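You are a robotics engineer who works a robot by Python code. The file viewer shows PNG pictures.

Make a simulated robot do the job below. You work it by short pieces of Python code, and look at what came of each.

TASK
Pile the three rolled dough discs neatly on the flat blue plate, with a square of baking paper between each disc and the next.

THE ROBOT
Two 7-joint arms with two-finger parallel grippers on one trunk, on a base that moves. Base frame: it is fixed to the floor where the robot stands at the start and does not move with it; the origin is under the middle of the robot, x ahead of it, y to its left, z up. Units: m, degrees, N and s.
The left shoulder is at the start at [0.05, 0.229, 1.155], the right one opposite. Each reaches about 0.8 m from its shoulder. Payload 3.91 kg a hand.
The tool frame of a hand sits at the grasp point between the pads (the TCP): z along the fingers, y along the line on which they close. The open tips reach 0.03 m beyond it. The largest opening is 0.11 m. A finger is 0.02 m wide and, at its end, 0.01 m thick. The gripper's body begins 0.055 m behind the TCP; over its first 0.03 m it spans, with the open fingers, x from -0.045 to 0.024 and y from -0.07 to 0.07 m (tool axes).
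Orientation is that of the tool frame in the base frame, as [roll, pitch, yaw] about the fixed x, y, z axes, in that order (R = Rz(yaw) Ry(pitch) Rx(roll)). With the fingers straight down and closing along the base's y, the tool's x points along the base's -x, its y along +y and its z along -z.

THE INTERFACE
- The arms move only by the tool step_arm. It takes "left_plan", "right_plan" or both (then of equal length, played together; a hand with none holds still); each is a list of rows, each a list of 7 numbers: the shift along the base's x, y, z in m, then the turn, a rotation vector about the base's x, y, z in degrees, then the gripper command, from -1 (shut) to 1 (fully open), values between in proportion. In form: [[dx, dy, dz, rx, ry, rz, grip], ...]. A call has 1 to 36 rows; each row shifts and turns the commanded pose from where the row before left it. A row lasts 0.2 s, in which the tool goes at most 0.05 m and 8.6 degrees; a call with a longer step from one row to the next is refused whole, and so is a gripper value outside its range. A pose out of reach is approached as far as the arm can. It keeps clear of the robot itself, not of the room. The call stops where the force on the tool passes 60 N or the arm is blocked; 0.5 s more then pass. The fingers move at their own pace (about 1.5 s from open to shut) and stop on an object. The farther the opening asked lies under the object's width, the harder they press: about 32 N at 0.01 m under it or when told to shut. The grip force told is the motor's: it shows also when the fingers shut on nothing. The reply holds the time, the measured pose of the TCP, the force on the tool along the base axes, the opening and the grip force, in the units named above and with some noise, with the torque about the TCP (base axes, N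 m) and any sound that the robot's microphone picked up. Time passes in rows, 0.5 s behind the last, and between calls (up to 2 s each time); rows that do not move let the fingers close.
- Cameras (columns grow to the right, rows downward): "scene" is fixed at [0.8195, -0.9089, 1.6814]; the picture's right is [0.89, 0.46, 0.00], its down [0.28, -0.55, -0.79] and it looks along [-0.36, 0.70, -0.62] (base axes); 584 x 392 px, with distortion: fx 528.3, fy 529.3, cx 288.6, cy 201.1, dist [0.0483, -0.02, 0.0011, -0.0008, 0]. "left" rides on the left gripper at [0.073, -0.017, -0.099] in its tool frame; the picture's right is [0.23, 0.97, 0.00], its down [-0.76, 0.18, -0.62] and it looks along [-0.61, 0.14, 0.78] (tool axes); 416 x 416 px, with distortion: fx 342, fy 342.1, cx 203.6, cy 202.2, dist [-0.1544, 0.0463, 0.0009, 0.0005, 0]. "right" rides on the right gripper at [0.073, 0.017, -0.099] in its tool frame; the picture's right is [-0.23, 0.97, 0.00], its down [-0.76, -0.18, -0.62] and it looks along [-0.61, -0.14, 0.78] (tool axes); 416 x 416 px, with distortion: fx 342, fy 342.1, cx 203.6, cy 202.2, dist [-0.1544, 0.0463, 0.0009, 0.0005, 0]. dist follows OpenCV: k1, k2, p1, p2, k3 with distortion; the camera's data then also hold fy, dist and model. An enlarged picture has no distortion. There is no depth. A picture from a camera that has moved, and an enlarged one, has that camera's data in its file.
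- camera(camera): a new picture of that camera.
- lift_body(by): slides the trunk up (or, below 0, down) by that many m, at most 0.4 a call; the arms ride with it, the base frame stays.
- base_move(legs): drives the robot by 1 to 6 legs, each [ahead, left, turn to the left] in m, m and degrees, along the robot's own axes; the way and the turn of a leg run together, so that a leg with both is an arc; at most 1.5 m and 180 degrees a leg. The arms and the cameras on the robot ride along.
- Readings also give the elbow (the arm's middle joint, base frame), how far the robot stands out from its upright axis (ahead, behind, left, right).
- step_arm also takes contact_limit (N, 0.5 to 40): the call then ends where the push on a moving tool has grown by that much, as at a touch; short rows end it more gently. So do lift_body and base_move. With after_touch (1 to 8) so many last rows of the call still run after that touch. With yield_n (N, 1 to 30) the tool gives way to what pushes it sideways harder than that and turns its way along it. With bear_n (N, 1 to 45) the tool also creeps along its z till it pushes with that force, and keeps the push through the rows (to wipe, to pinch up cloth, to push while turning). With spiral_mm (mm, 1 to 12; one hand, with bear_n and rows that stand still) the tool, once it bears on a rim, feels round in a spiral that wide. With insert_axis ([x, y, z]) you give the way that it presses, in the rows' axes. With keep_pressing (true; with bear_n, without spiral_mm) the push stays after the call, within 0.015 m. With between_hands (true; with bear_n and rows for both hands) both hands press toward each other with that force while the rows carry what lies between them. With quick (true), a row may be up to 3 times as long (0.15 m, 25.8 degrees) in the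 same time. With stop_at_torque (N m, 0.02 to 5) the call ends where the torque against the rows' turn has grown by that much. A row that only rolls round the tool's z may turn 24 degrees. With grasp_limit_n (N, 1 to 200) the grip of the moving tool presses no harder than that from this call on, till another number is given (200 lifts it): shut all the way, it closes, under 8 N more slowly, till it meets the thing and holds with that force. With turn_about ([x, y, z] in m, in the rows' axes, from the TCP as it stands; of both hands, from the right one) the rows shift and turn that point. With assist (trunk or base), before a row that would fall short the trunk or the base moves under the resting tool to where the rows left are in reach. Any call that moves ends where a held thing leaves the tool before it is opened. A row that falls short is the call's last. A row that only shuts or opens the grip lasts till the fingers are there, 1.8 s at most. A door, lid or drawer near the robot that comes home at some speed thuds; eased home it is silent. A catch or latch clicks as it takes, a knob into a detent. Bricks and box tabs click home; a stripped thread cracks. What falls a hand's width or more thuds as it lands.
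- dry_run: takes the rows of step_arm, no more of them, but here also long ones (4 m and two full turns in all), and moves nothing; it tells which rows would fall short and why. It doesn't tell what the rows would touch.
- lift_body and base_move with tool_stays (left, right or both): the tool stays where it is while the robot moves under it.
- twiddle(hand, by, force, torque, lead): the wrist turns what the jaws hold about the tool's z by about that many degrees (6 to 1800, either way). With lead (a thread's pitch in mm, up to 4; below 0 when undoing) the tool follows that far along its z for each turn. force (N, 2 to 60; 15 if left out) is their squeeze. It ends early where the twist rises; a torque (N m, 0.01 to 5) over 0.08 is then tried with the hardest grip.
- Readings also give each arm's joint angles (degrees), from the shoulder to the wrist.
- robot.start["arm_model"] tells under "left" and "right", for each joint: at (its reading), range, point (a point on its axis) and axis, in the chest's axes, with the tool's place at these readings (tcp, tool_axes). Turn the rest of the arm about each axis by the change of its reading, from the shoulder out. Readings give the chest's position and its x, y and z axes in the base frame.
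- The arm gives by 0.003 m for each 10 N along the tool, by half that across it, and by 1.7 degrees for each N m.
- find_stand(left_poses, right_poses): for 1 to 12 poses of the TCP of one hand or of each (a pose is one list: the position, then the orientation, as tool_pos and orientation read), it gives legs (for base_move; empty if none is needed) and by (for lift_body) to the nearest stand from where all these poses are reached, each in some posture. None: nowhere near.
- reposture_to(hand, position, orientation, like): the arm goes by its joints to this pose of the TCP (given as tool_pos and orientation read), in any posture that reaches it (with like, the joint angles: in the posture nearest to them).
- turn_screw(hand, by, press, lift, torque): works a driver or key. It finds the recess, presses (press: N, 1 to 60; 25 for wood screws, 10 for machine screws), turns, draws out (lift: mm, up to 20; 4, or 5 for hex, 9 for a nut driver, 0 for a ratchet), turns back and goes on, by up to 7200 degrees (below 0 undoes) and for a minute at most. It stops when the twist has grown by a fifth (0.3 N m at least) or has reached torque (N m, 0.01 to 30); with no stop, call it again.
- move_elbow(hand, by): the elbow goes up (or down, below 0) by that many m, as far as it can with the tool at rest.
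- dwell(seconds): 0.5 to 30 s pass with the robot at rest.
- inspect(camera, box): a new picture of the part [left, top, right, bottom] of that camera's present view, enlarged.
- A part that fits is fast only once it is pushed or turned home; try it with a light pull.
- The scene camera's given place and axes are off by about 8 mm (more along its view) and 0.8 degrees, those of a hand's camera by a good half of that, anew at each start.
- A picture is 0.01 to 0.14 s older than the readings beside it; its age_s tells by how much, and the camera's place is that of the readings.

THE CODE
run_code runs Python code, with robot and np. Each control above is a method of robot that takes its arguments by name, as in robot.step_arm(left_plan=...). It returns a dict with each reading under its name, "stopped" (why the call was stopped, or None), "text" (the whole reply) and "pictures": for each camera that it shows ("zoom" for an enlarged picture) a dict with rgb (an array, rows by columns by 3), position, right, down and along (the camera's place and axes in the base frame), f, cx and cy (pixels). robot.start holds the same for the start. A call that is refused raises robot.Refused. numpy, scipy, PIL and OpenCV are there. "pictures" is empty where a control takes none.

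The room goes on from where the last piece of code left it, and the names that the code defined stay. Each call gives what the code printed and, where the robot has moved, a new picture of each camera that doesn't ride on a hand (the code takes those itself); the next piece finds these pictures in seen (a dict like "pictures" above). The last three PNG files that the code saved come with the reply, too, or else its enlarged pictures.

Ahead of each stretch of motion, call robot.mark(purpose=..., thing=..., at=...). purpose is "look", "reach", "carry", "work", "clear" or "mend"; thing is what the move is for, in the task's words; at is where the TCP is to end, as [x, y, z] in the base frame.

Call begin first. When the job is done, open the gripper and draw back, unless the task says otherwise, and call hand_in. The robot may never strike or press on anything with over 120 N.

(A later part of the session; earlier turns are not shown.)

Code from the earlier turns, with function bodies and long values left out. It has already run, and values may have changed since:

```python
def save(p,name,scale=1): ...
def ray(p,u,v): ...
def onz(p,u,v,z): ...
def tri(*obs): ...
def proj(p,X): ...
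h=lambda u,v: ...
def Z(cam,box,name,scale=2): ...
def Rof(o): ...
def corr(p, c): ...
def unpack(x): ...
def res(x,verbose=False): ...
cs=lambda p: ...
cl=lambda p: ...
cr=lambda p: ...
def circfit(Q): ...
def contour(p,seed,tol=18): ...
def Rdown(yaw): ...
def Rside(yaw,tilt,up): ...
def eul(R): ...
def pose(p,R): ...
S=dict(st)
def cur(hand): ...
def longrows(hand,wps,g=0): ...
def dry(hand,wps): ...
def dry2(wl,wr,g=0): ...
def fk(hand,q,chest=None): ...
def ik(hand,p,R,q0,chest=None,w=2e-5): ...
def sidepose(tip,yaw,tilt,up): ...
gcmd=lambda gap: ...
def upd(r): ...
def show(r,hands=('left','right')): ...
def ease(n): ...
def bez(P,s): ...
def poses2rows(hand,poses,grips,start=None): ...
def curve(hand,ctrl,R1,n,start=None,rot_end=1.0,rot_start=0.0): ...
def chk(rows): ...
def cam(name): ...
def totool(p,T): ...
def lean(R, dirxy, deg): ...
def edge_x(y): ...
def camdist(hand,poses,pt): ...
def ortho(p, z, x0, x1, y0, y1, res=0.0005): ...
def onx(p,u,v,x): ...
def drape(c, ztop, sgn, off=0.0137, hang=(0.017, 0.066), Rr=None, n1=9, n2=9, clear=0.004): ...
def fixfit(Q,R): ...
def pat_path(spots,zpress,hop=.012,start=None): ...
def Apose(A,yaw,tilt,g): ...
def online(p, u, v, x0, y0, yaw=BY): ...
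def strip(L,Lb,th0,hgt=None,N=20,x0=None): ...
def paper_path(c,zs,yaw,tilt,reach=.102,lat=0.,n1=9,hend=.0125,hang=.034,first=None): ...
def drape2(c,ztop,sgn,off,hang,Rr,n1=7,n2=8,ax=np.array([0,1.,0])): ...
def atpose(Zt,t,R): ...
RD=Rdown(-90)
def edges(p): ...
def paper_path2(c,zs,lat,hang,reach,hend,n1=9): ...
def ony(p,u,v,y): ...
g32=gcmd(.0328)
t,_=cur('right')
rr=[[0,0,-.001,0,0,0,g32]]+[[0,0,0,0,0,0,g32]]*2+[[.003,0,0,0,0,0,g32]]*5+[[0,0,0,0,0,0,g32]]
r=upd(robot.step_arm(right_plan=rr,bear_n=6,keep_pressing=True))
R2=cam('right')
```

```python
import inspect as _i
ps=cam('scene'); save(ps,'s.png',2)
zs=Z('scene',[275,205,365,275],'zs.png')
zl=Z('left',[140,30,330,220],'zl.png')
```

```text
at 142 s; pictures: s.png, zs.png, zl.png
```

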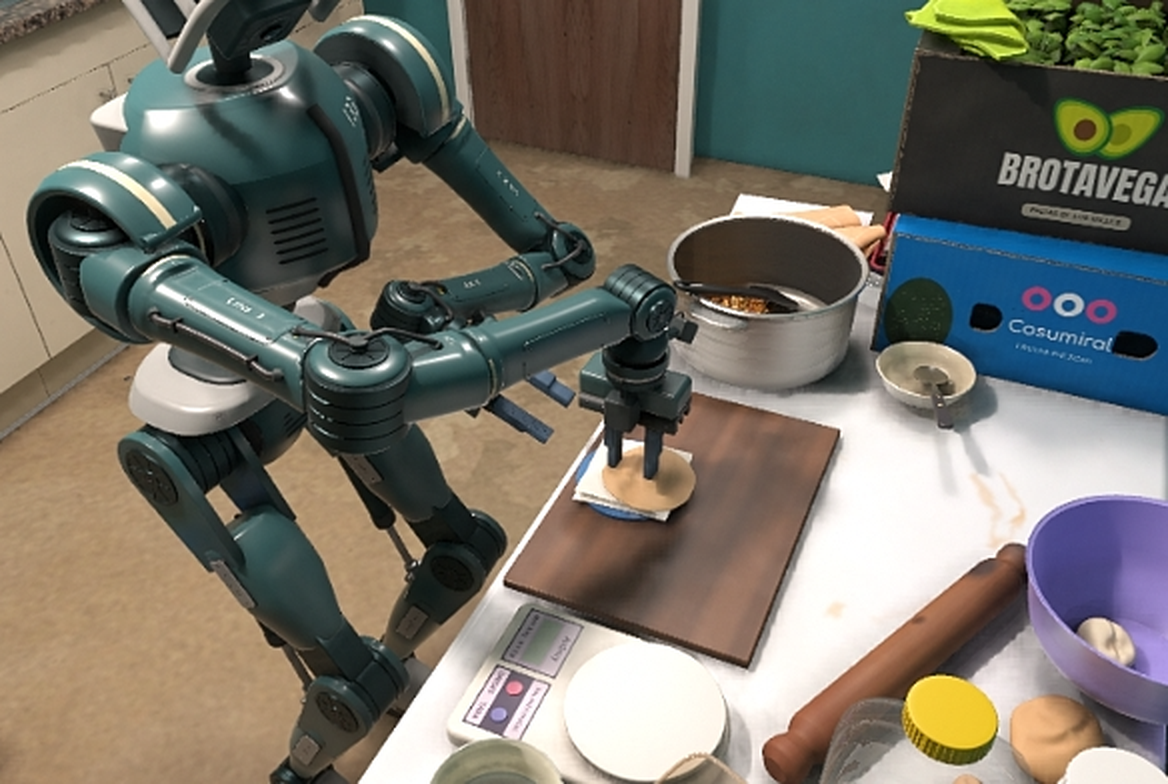

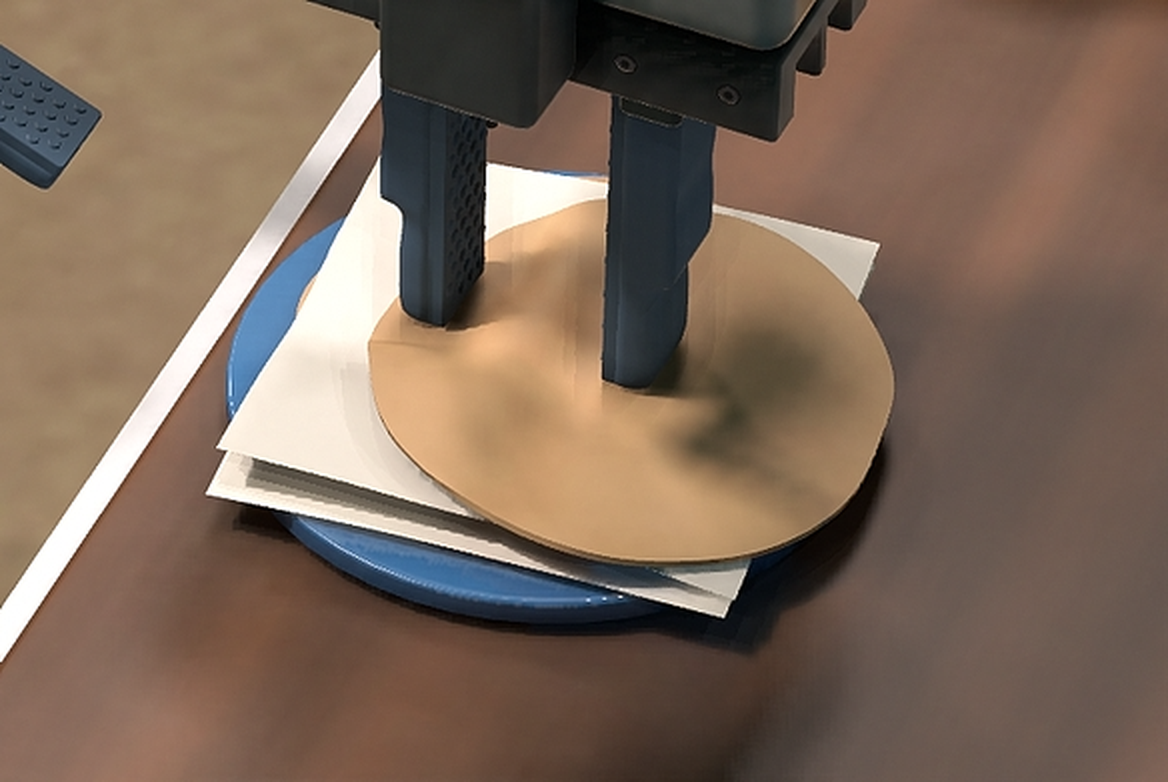

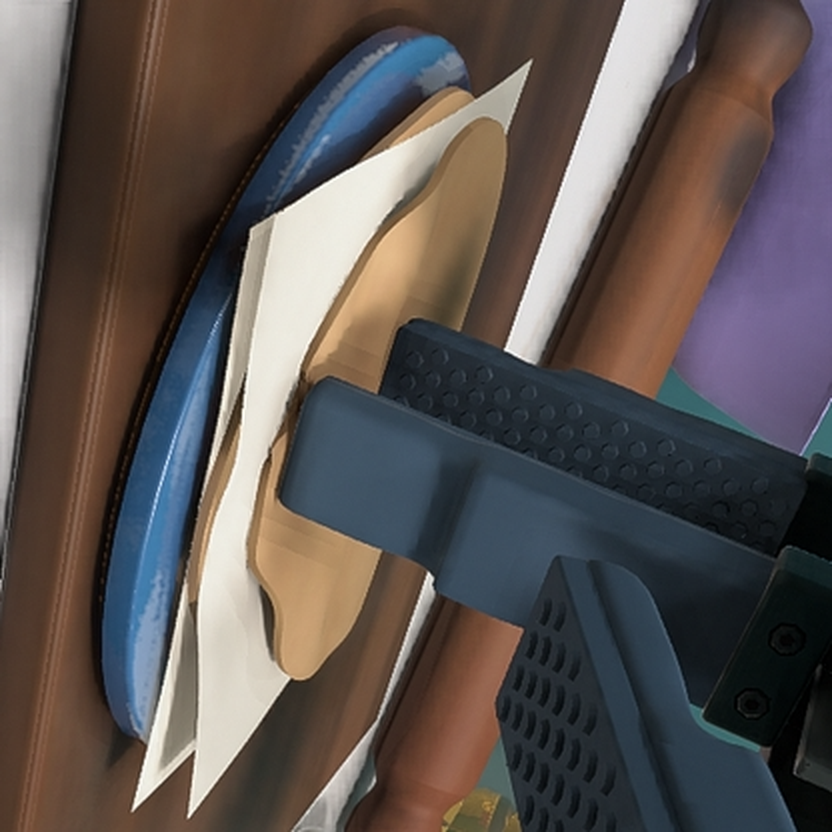

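```python
P=cs(zs)
for n,(u,v),z in [('p1 nr',(205,493),.873),('p1 fr',(725,617),.872),('p2 nr',(217,447),.879),('p2 fl',(881,243),.877),('p2 fr',(737,598),.875)]:
    print(n,np.round(onz(P,*h(u,v),z),4))
top=[(369,345),(373,400),(420,470),(500,525),(600,553),(700,557),(790,537),(850,492),(888,425),(893,370),(860,300),(790,240),(720,208),(590,199),(520,220)]
Q=[onz(P,*h(u,v),.878) for u,v in top]; c,R,res=circfit(Q); print('top',np.round(c,4),round(R,4),np.round(res*1000,1))
pl=[(345,215),(290,255),(250,305),(229,360),(228,400),(290,520),(370,570),(470,598),(570,606),(640,600)]
Q=[onz(P,*h(u,v),.869) for u,v in pl]; c,R,res=circfit(Q); print('plate',np.round(c,4),round(R,4),np.round(res*1000,1), np.round(fixfit(Q,.0635)[0],4))
PLc=cl(zl)
for n,(u,v),z in [('p2 fl',(533,60),.877),('p2 nl',(283,212),.877),('p2 nr',(188,820),.879),('p1 nr',(132,812),.873),('p1 nl',(252,227),.873)]:
    print('L',n,np.round(onz(PLc,*h(u,v),z),4))
print(np.round(tri([(P,*h(217,447)),(PLc,*h(188,820))])[0],4) if False else '')
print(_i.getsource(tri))
print({k:v for k,v in S.items() if k!='text'})
```

```text
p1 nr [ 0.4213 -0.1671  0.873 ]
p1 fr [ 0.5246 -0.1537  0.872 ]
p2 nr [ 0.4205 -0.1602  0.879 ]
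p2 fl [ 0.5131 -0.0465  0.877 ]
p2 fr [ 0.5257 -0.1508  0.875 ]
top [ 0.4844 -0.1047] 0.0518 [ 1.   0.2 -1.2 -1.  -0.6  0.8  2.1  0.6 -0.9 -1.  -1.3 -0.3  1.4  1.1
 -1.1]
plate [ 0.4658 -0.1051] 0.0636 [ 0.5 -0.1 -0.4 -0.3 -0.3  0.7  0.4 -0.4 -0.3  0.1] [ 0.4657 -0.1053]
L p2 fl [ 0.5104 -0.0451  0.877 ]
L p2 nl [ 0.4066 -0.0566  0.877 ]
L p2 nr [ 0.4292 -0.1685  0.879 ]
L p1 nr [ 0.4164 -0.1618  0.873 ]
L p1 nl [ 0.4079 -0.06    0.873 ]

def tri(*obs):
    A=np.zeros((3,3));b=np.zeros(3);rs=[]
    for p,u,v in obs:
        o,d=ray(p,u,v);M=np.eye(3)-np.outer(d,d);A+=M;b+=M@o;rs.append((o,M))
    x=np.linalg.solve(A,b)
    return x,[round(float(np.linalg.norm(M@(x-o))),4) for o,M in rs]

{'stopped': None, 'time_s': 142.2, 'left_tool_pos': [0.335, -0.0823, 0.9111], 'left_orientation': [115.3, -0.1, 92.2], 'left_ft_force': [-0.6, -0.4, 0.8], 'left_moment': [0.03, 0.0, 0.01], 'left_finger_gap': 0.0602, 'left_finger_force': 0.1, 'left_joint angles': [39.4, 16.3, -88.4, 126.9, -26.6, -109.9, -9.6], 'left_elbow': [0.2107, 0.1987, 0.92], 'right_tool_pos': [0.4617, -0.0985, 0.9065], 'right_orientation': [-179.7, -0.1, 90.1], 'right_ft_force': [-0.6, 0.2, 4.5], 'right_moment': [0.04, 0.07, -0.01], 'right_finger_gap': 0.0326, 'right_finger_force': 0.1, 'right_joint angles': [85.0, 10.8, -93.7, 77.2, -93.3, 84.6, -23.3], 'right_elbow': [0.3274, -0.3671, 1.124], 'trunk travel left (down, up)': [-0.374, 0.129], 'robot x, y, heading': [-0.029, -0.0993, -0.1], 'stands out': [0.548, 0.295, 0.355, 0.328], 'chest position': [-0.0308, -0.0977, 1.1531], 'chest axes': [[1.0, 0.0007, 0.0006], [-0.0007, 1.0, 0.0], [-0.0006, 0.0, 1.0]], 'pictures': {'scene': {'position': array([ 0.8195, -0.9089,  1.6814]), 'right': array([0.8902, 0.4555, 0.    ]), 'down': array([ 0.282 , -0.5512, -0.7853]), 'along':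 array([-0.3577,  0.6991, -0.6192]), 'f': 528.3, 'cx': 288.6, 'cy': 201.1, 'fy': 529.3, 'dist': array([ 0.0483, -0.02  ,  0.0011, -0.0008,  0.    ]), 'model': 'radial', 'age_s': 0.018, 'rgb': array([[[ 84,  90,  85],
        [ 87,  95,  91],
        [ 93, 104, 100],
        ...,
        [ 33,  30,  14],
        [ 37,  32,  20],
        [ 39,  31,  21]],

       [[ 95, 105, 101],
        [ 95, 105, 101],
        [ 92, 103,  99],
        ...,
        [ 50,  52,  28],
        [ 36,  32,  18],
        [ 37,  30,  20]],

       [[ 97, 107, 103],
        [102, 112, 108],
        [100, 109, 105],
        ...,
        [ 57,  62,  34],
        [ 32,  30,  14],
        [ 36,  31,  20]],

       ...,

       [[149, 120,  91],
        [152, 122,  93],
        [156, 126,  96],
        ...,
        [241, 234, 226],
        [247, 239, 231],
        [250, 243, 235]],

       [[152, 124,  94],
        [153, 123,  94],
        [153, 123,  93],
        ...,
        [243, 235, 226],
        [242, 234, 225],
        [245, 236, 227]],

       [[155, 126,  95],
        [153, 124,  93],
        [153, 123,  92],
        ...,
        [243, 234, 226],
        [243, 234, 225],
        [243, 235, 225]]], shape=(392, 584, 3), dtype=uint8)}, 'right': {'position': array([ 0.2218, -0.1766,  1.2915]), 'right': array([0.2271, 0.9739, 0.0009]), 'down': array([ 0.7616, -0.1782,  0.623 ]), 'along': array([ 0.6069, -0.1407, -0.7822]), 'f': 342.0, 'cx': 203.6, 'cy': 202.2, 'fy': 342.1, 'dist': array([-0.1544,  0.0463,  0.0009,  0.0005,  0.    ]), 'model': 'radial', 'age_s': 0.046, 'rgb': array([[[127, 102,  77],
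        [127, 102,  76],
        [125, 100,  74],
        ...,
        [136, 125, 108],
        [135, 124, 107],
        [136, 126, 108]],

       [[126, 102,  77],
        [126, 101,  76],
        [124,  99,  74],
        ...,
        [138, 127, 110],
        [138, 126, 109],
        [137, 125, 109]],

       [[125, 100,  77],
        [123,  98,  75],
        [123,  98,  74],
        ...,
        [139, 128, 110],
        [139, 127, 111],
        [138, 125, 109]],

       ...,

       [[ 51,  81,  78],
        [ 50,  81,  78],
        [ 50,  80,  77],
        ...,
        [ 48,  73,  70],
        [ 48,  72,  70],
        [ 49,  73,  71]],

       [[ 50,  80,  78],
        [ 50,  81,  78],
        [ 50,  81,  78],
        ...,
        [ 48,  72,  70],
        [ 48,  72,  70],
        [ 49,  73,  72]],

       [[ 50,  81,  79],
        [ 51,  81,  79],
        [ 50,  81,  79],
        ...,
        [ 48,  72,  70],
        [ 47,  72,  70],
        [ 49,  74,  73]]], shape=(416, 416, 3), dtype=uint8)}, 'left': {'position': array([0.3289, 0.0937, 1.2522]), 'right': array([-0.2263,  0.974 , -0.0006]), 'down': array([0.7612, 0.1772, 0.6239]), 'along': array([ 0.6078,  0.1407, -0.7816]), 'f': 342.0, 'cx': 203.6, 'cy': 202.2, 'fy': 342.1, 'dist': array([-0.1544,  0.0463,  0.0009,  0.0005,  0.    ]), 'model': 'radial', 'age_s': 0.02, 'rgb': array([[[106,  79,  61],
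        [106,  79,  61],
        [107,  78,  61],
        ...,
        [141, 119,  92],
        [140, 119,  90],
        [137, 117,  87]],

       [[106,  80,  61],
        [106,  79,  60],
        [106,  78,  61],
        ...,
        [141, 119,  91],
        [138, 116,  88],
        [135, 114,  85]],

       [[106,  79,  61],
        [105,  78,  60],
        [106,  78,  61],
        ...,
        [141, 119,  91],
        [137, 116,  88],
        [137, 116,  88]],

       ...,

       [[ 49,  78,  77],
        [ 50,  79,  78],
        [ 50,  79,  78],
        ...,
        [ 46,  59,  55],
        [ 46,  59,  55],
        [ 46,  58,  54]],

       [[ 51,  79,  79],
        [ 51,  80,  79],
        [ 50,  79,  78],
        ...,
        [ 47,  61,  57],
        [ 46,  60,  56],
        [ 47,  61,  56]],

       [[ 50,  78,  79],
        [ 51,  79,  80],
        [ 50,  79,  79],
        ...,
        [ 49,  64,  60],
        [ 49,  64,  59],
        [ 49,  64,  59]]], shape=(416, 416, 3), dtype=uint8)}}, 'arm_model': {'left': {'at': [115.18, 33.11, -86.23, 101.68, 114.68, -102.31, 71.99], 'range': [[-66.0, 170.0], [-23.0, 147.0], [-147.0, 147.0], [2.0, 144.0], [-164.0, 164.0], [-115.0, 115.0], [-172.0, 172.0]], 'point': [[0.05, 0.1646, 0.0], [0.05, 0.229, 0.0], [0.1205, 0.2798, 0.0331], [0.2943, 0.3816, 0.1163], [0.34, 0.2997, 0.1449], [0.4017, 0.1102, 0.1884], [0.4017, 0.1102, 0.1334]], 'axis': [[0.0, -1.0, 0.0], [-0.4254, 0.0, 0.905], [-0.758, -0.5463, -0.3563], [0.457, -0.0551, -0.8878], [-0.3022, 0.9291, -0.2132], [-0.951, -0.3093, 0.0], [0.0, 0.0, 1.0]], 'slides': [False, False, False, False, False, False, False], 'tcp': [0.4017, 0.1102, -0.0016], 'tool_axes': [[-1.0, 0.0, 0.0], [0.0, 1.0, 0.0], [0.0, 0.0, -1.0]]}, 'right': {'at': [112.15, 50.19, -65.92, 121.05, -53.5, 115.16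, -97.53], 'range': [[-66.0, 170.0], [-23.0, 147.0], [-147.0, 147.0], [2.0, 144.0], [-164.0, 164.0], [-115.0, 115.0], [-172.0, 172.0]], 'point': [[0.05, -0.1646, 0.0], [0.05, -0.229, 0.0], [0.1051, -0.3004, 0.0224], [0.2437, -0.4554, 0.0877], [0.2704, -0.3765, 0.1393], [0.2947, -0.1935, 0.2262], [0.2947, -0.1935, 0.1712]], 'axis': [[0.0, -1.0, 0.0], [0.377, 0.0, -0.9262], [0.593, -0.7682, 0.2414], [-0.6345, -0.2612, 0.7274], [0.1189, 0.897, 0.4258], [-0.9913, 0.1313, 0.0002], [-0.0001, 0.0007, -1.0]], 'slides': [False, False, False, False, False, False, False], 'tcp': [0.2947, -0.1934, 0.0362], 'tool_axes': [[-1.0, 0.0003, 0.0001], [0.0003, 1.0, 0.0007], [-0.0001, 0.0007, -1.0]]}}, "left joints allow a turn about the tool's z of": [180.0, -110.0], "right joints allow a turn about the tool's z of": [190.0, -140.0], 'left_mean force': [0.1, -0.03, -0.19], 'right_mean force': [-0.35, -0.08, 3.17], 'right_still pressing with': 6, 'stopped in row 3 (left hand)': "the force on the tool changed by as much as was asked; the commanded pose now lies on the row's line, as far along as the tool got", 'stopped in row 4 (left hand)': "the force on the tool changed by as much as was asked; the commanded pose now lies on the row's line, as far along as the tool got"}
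at 142 s; pictures: none, as the robot has not moved
```

```python
RN=lean(Rdown(-90),(-1,0),10)
zt=RN[:,2]; e=RN[:,1]*np.sign(RN[0,1])
def tcp_from_pad(p): return np.array(p)-0.03*zt-0.055*e
hov=tcp_from_pad([0.544,-0.102,0.885]); print(np.round(hov,4),np.round(e,3),np.round(zt,3))
p0,R0=cur('right'); st=(p0-[0,0,0.002],RD)
poses=[(p0+[0,0,0.005],RD)]
poses+=curve('right',[p0+[0,0,0.024],hov+[-0.006,0,0.008],hov],RN,7,start=poses[0])
gr=[g32]+[1]*7
rows=poses2rows('right',poses,gr,start=st); print(chk(rows))
print(robot.dry_run(right_plan=rows)['text'])
robot.mark(purpose='reach',thing='top dough disc',at=[float(v) for v in hov])
r=upd(robot.step_arm(right_plan=rows)); show(r,['right'])
zs=Z('scene',[275,205,365,275],'zs.png')
pr=cam('right'); save(pr,'r.png',2)
zl=Z('left',[140,30,330,220],'zl.png')
```

```text
[ 0.495  -0.102   0.9241] [ 0.985  0.    -0.174] [-0.174  0.    -0.985]
(0.0085, 1.83)
every row is in reach
t 144.2 stopped: None
right pos [0.4964, -0.1032, 0.9219] ori [-169.6, 0.1, 90.0] F [0.5, -0.2, -0.5] M [0.01, 0.01, -0.02] gap 0.1102 gf 0.1 q [85.4, 3.7, -90.8, 55.7, -85.1, 92.9, -37.8]
at 144 s; pictures: scene, zs.png, r.png, zl.png
```

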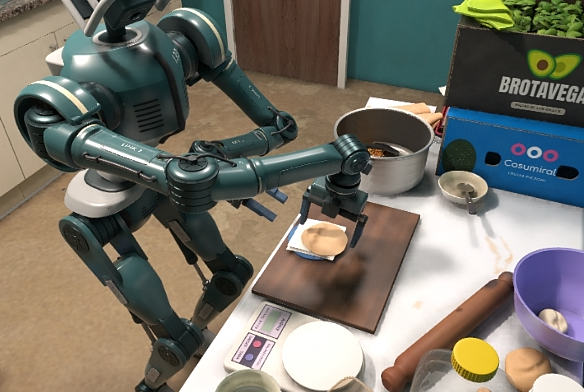

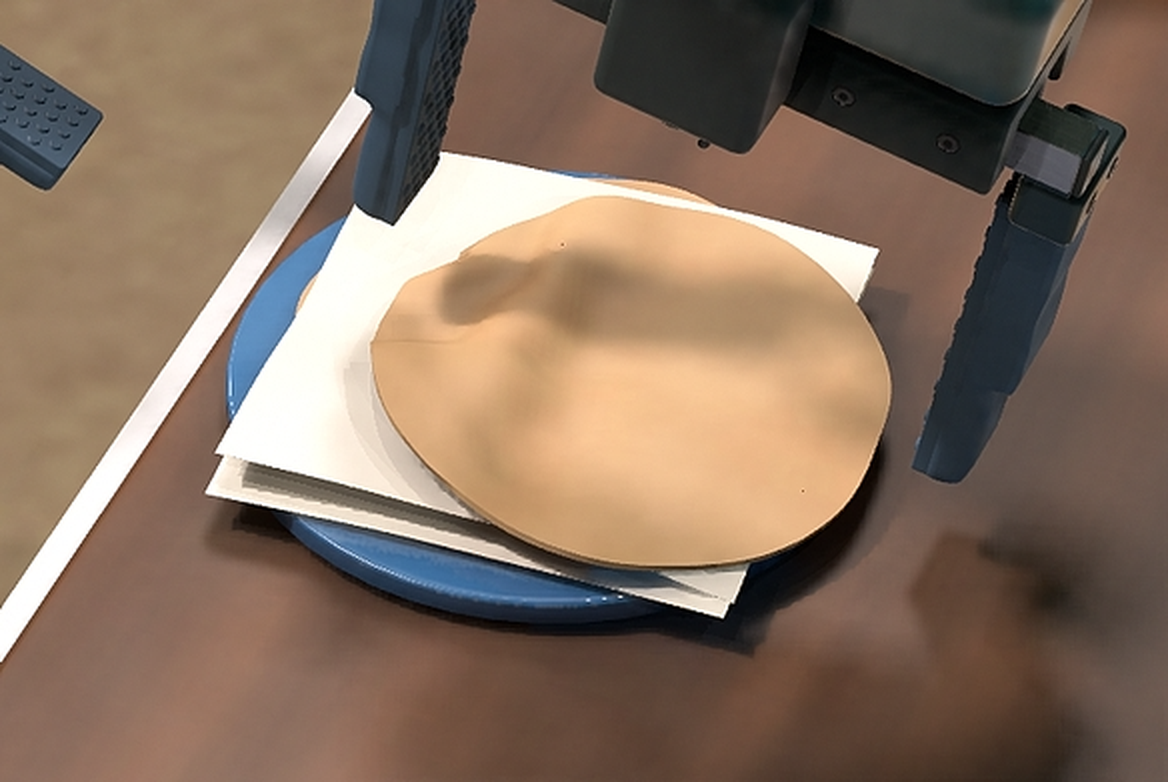

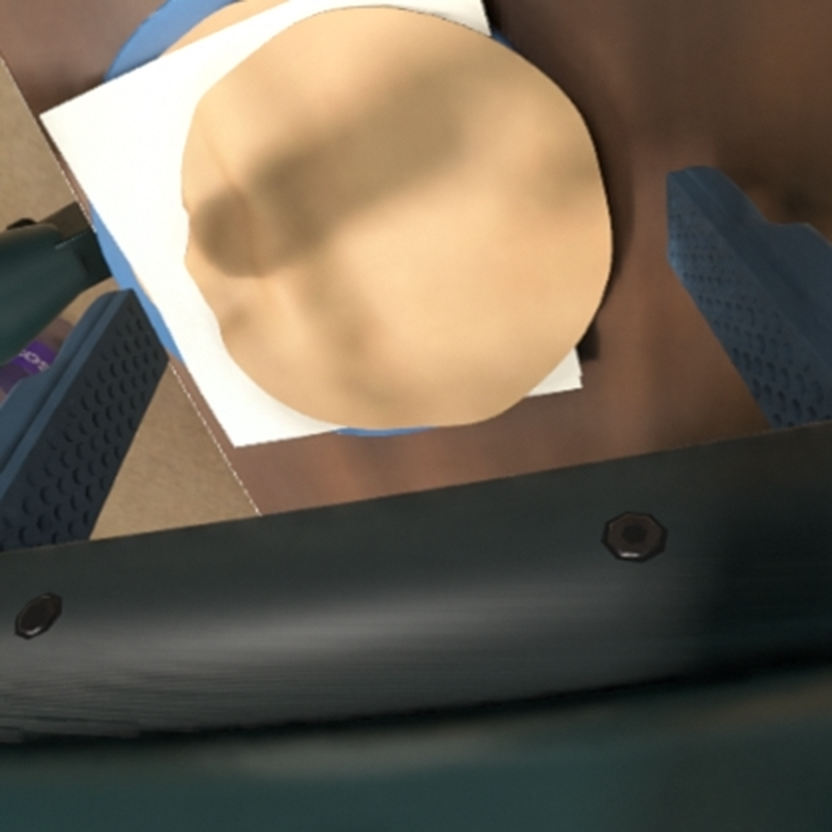

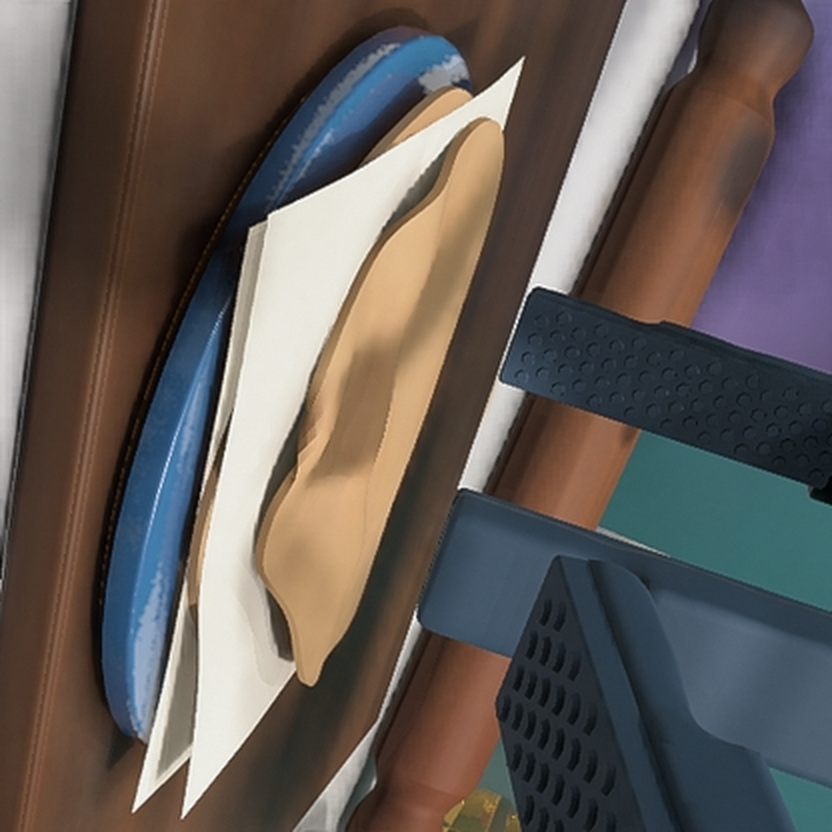

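```python
P=cs(zs); PR=cr(pr)
sp=[(860,301),(878,335),(889,372),(889,405),(881,440),(866,475),(848,503),(820,527),(790,546)]
rp=[(540,70),(575,103),(597,155),(608,205),(611,250),(605,295),(588,328),(560,365),(528,395)]
from scipy.interpolate import interp1d
for z in [.872,.874,.876,.878,.880]:
    A=np.array([onz(P,*h(u,v),z) for u,v in sp]); B=np.array([onz(PR,*h(u,v),z) for u,v in rp])
    ys=np.array([-0.085,-0.095,-0.105,-0.115,-0.125])
    print(z,np.round(interp1d(A[:,1],A[:,0],bounds_error=False)(ys),4),np.round(interp1d(B[:,1],B[:,0],bounds_error=False)(ys),4))
p,R=cur('right'); ee=R[:,1]*np.sign(R[0,1]); pad=p+.03*R[:,2]+.0551*ee; print('pad',pad)
for s in(-1,1):
    X=pad+s*.01*R[:,0]; print(np.round(X,4),np.round(proj(P,X)*2+.5),np.round(proj(PR,X)*2+.5),np.round(proj(cl(zl),X)*2+.5))
```

```text
0.872 [0.5304 0.5328 0.5339 0.5337 0.5307] [0.5309 0.5332 0.5342 0.534  0.5323]
0.874 [0.5303 0.533  0.5344 0.5345 0.5322] [0.5311 0.5333 0.5342 0.5337 0.5317]
0.876 [0.5302 0.5333 0.5349 0.5353 0.5334] [0.5313 0.5334 0.5341 0.5335 0.5311]
0.878 [0.5301 0.5335 0.5354 0.536  0.5347] [0.5315 0.5334 0.534  0.5333 0.5304]
0.88 [0.53   0.5337 0.5358 0.5367 0.5359] [0.5317 0.5335 0.534  0.533  0.5298]
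pad [ 0.5452 -0.1033  0.8824]
[ 0.5452 -0.1133  0.8825] [[909. 476.]] [[666. 267.]] [[489. 384.]]
[ 0.5452 -0.0933  0.8824] [[947. 412.]] [[665. 177.]] [[520. 297.]]
at 144 s; pictures: none, as the robot has not moved
```

```python
def padpos():
    p,R=cur('right'); ee=R[:,1]*np.sign(R[0,1]); return p+.03*R[:,2]+.0551*ee
pad=padpos()
wps=[(0.5440,0.8775),(0.5415,0.8725),(0.5385,0.8700),(0.5360,0.8697),(0.5340,0.8698),(0.5320,0.8703),(0.5300,0.8712),(0.5283,0.8717),(0.5268,0.8720)]
rows=[];q=pad.copy()
for x,z in wps:
    t=np.array([x,-0.1028,z]); rows.append([float(v) for v in t-q]+[0,0,0,1]); q=t
robot.mark(purpose='work',thing='top dough disc',at=[float(v) for v in cur('right')[0]+np.array([0.519,-0.1028,0.872])-pad])
r=upd(robot.step_arm(right_plan=rows,contact_limit=5)); show(r,['right']); print(padpos())
zs=Z('scene',[275,205,365,275],'zs.png')
pr=cam('right'); save(pr,'r.png',2)
zl=Z('left',[140,30,330,220],'zl.png')
```

```text
t 146.4 stopped: None
right pos [0.4766, -0.1042, 0.9112] ori [-169.7, 0.1, 90.0] F [0.2, 0.5, 0.5] M [-0.01, 0.02, 0.0] gap 0.1102 gf 0.0 q [84.4, 6.3, -91.3, 62.7, -85.6, 91.5, -33.6]
[ 0.5254 -0.1043  0.8718]
at 146 s; pictures: scene, zs.png, r.png, zl.png
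```

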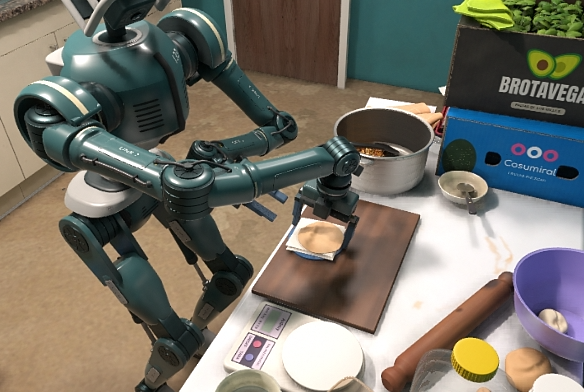

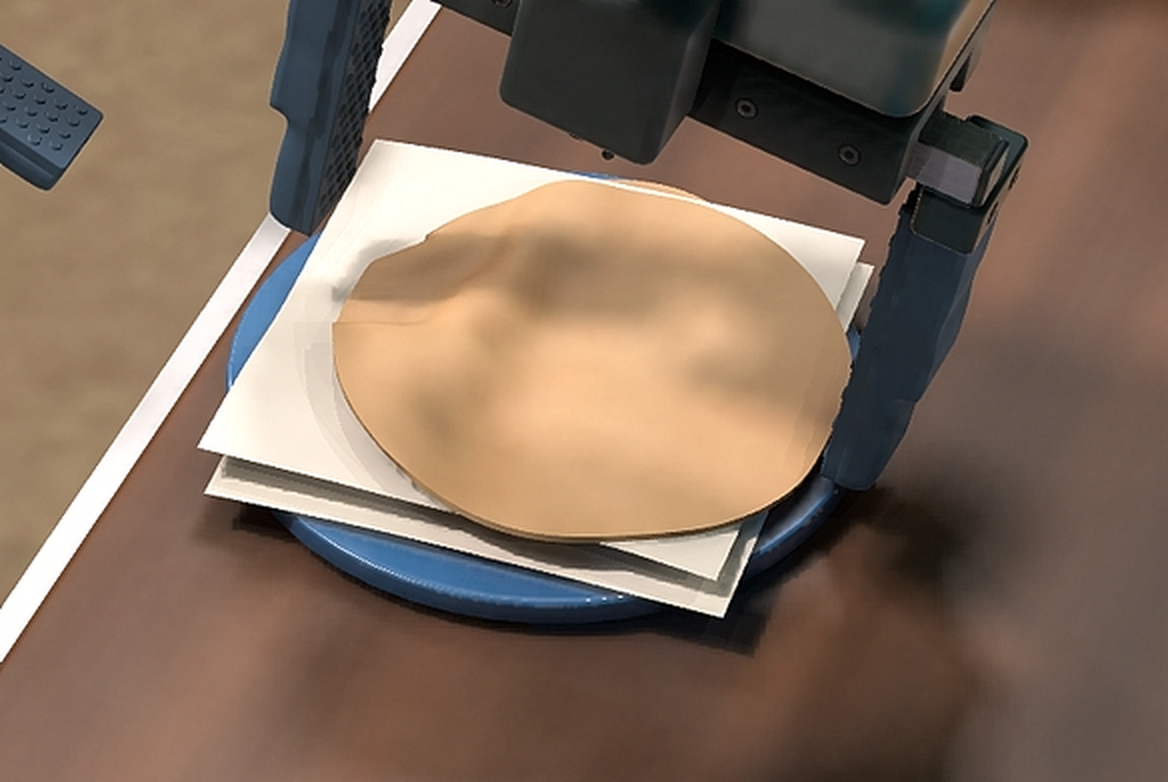

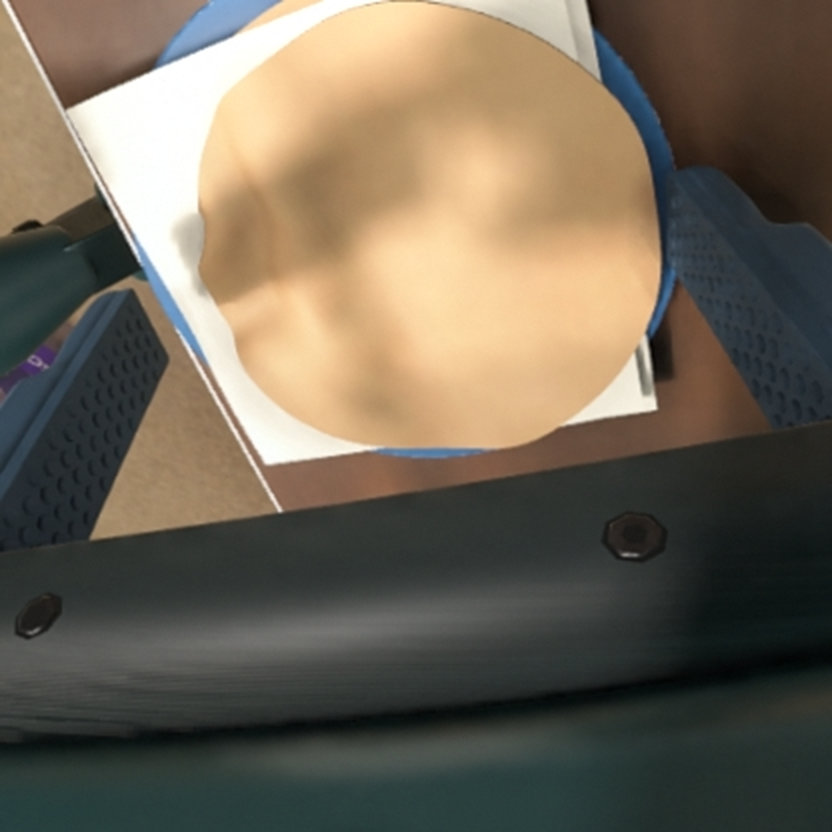

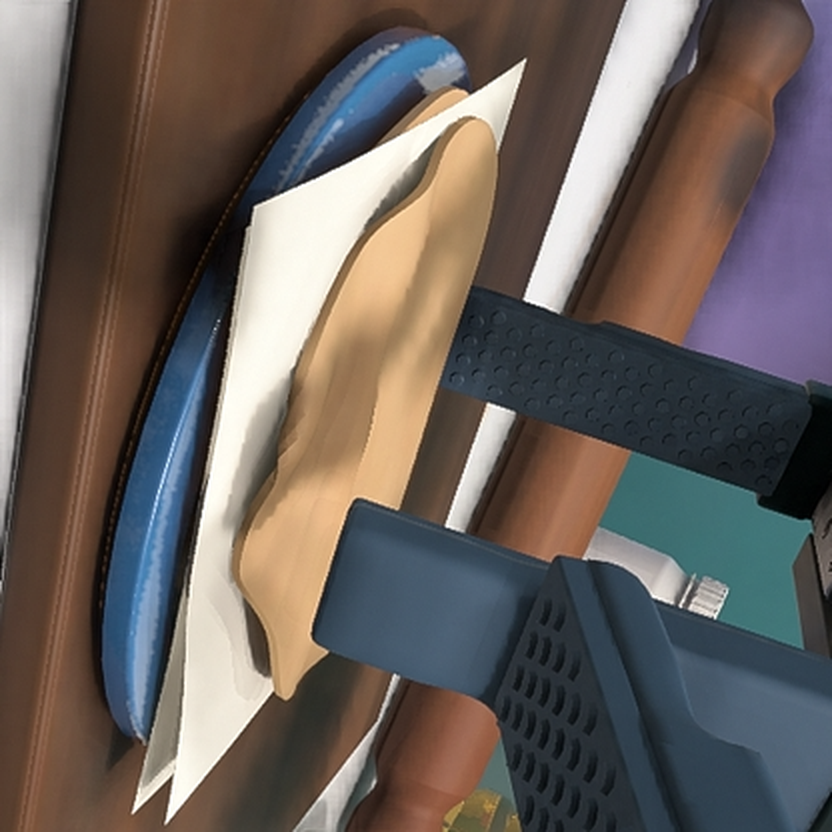

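```python
za=Z('left',[210,35,280,105],'za.png')
zb=Z('left',[150,110,260,220],'zb.png')
zc=Z('right',[70,0,350,280],'zc.png')
```

```text
at 146 s; pictures: za.png, zb.png, zc.png
```

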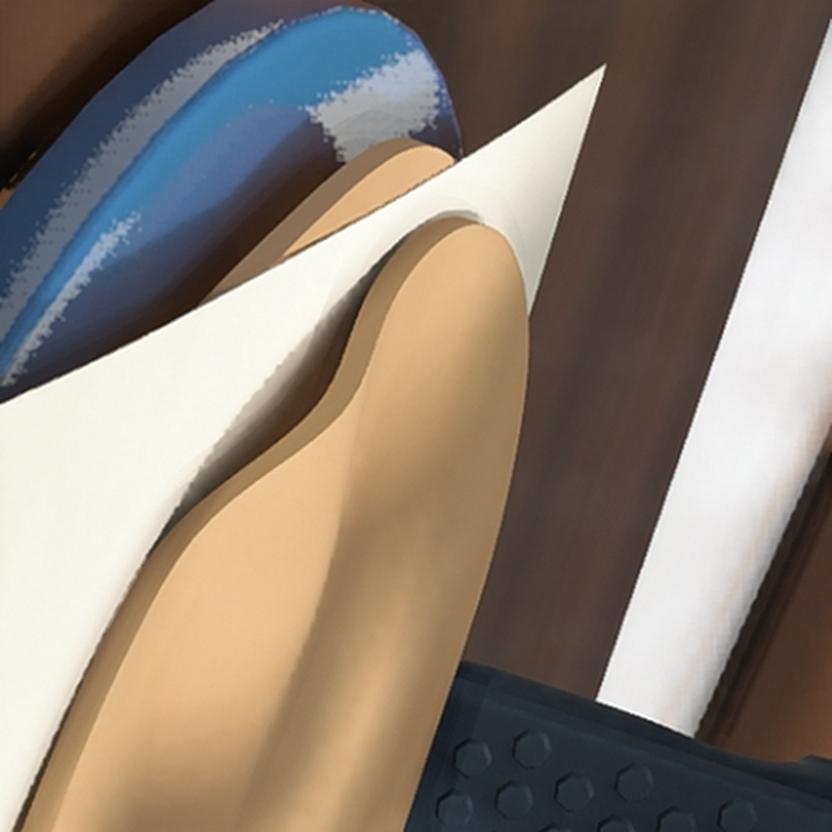

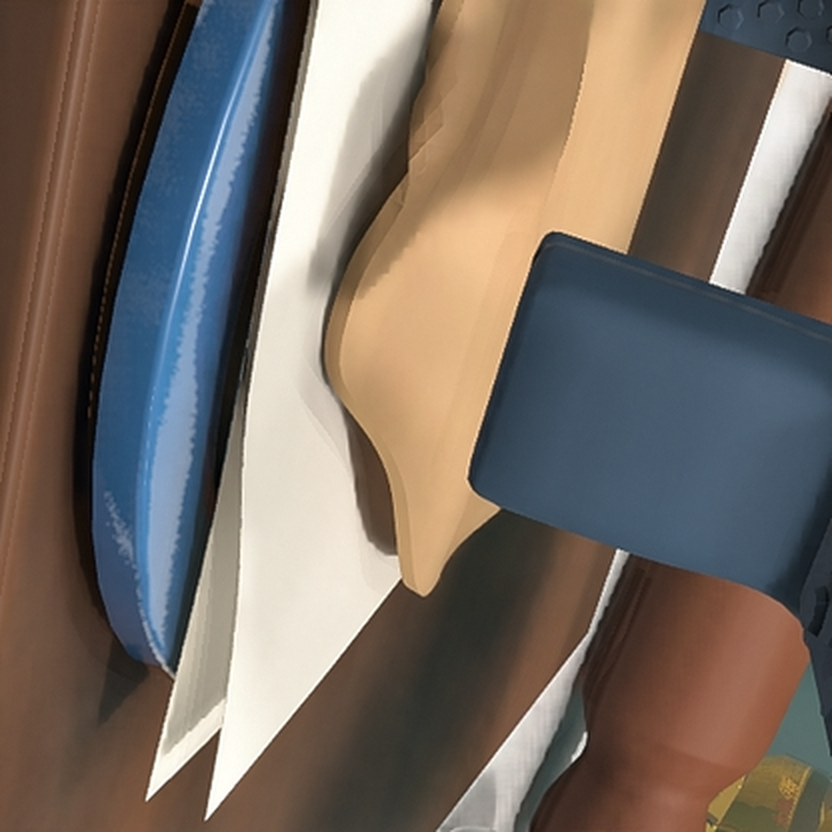

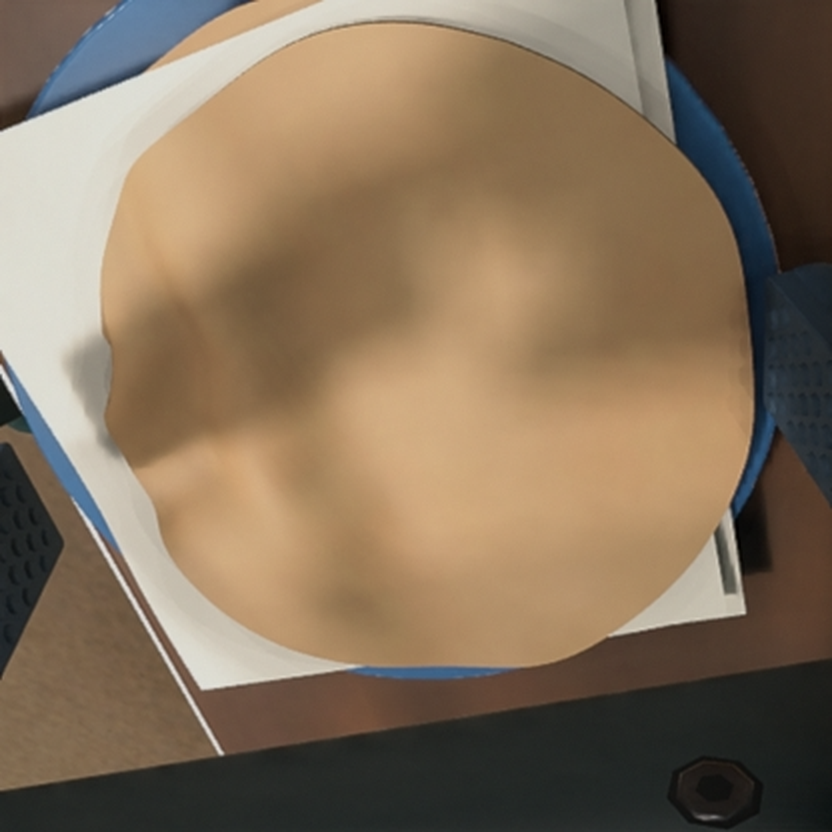

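```python
P=cs(zs); PC=cr(zc); PA=cl(za)
tp=[(135,163),(200,102),(270,52),(340,26),(410,22),(490,35),(580,72),(660,130),(715,190),(740,260),(752,360),(750,450),(730,515),(690,570),(620,630),(550,663),(450,667),(360,666),(280,648),(210,606),(162,540),(108,420),(101,290)]
for z in(.877,.879):
    Q=[onz(PC,*h(u,v),z) for u,v in tp]; c,R,res=circfit(Q); print('top',z,np.round(c,4),round(R,4),np.round(res*1000,1))
print(np.round(Q,4)[[9,10,11,21,22]])
for n,(u,v),z in [('p1 fr',(745,613),.872),('p2 nr',(202,690),.877),('p2 fr',(712,545),.876),('p2 far',(630,30),.875),('p1 far',(660,30),.873),('p2 left',(150,70),.875),('p2 left',(320,0),.875),('p2 near',(60,450),.875),('mid',(145,70),.874),('mid',(200,25),.874),('mid',(250,0),.874)]:
    print(n,np.round(onz(PC,*h(u,v),z),4))
for n,(u,v),z in [('p1 nr',(204,493),.873),('p1 fr',(725,617),.872),('p1 fl',(873,267),.872),('p2 nr',(198,447),.877),('p2 fl',(865,239),.876),('p2 fr',(716,580),.876),('p2 nl',(377,140),.875),('mid',(610,180),.875),('mid',(660,183),.875),('mid',(700,197),.875)]:
    print(n,np.round(onz(P,*h(u,v),z),4))
for n,(u,v),z in [('mid',(285,255),.875),('mid',(350,190),.875),('mid',(420,146),.875),('mid',(455,160),.875)]:
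    print(n,np.round(onz(PA,*h(u,v),z),4))
```

```text
top 0.877 [ 0.4743 -0.1082] 0.0537 [-0.7 -0.7  0.6  1.5  1.6  1.4  1.2  1.   1.1 -0.4 -2.1 -1.6 -0.8 -0.9
 -0.2  0.7 -1.8  0.9  3.5  3.2 -1.  -3.6 -3.6]
top 0.879 [ 0.4749 -0.1071] 0.0529 [-0.7 -0.7  0.6  1.5  1.5  1.4  1.2  1.   1.1 -0.4 -2.1 -1.5 -0.8 -0.9
 -0.2  0.7 -1.7  0.9  3.5  3.2 -1.  -3.5 -3.5]
[[ 0.524  -0.0884  0.879 ]
 [ 0.5255 -0.1026  0.879 ]
 [ 0.5253 -0.1169  0.879 ]
 [ 0.4263 -0.0989  0.879 ]
 [ 0.435  -0.0781  0.879 ]]
p1 fr [ 0.5254 -0.1548  0.872 ]
p2 nr [ 0.4172 -0.1637  0.877 ]
p2 fr [ 0.5199 -0.1361  0.876 ]
p2 far [ 0.5123 -0.0607  0.875 ]
p1 far [ 0.5156 -0.0618  0.873 ]
p2 left [ 0.4524 -0.0531  0.875 ]
p2 left [ 0.4767 -0.0503  0.875 ]
p2 near [ 0.4117 -0.1053  0.875 ]
mid [ 0.4513 -0.0531  0.874 ]
mid [ 0.4606 -0.0498  0.874 ]
mid [ 0.4678 -0.0486  0.874 ]
p1 nr [ 0.4211 -0.1672  0.873 ]
p1 fr [ 0.5246 -0.1537  0.872 ]
p1 fl [ 0.5125 -0.0486  0.872 ]
p2 nr [ 0.4162 -0.1599  0.877 ]
p2 fl [ 0.5094 -0.0457  0.876 ]
p2 fr [ 0.5206 -0.1491  0.876 ]
p2 nl [ 0.4067 -0.0594  0.875 ]
mid [ 0.4552 -0.0501  0.875 ]
mid [ 0.4648 -0.0466  0.875 ]
mid [ 0.4739 -0.0471  0.875 ]
mid [ 0.4532 -0.0521  0.875 ]
mid [ 0.4621 -0.0494  0.875 ]
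mid [ 0.4738 -0.0478  0.875 ]
mid [ 0.4826 -0.0493  0.875 ]
at 146 s; pictures: none, as the robot has not moved
```

```python
r=upd(robot.step_arm(right_plan=[[-0.0058,0.0006,0.0003,0,0,0,1]])); show(r,['right']); print(padpos())
zs=Z('scene',[275,205,365,275],'zs.png')
zc=Z('right',[70,0,350,280],'zc.png')
zl=Z('left',[140,30,330,220],'zl.png')
```

```text
t 147.0 stopped: None
right pos [0.4717, -0.1028, 0.9125] ori [-169.7, 0.1, 89.9] F [0.2, 0.7, -0.2] M [-0.02, -0.04, 0.0] gap 0.1102 gf 0.2 q [84.4, 6.9, -91.3, 64.4, -85.7, 91.3, -32.3]
[ 0.5205 -0.103   0.8731]
at 147 s; pictures: scene, zs.png, zc.png, zl.png
```

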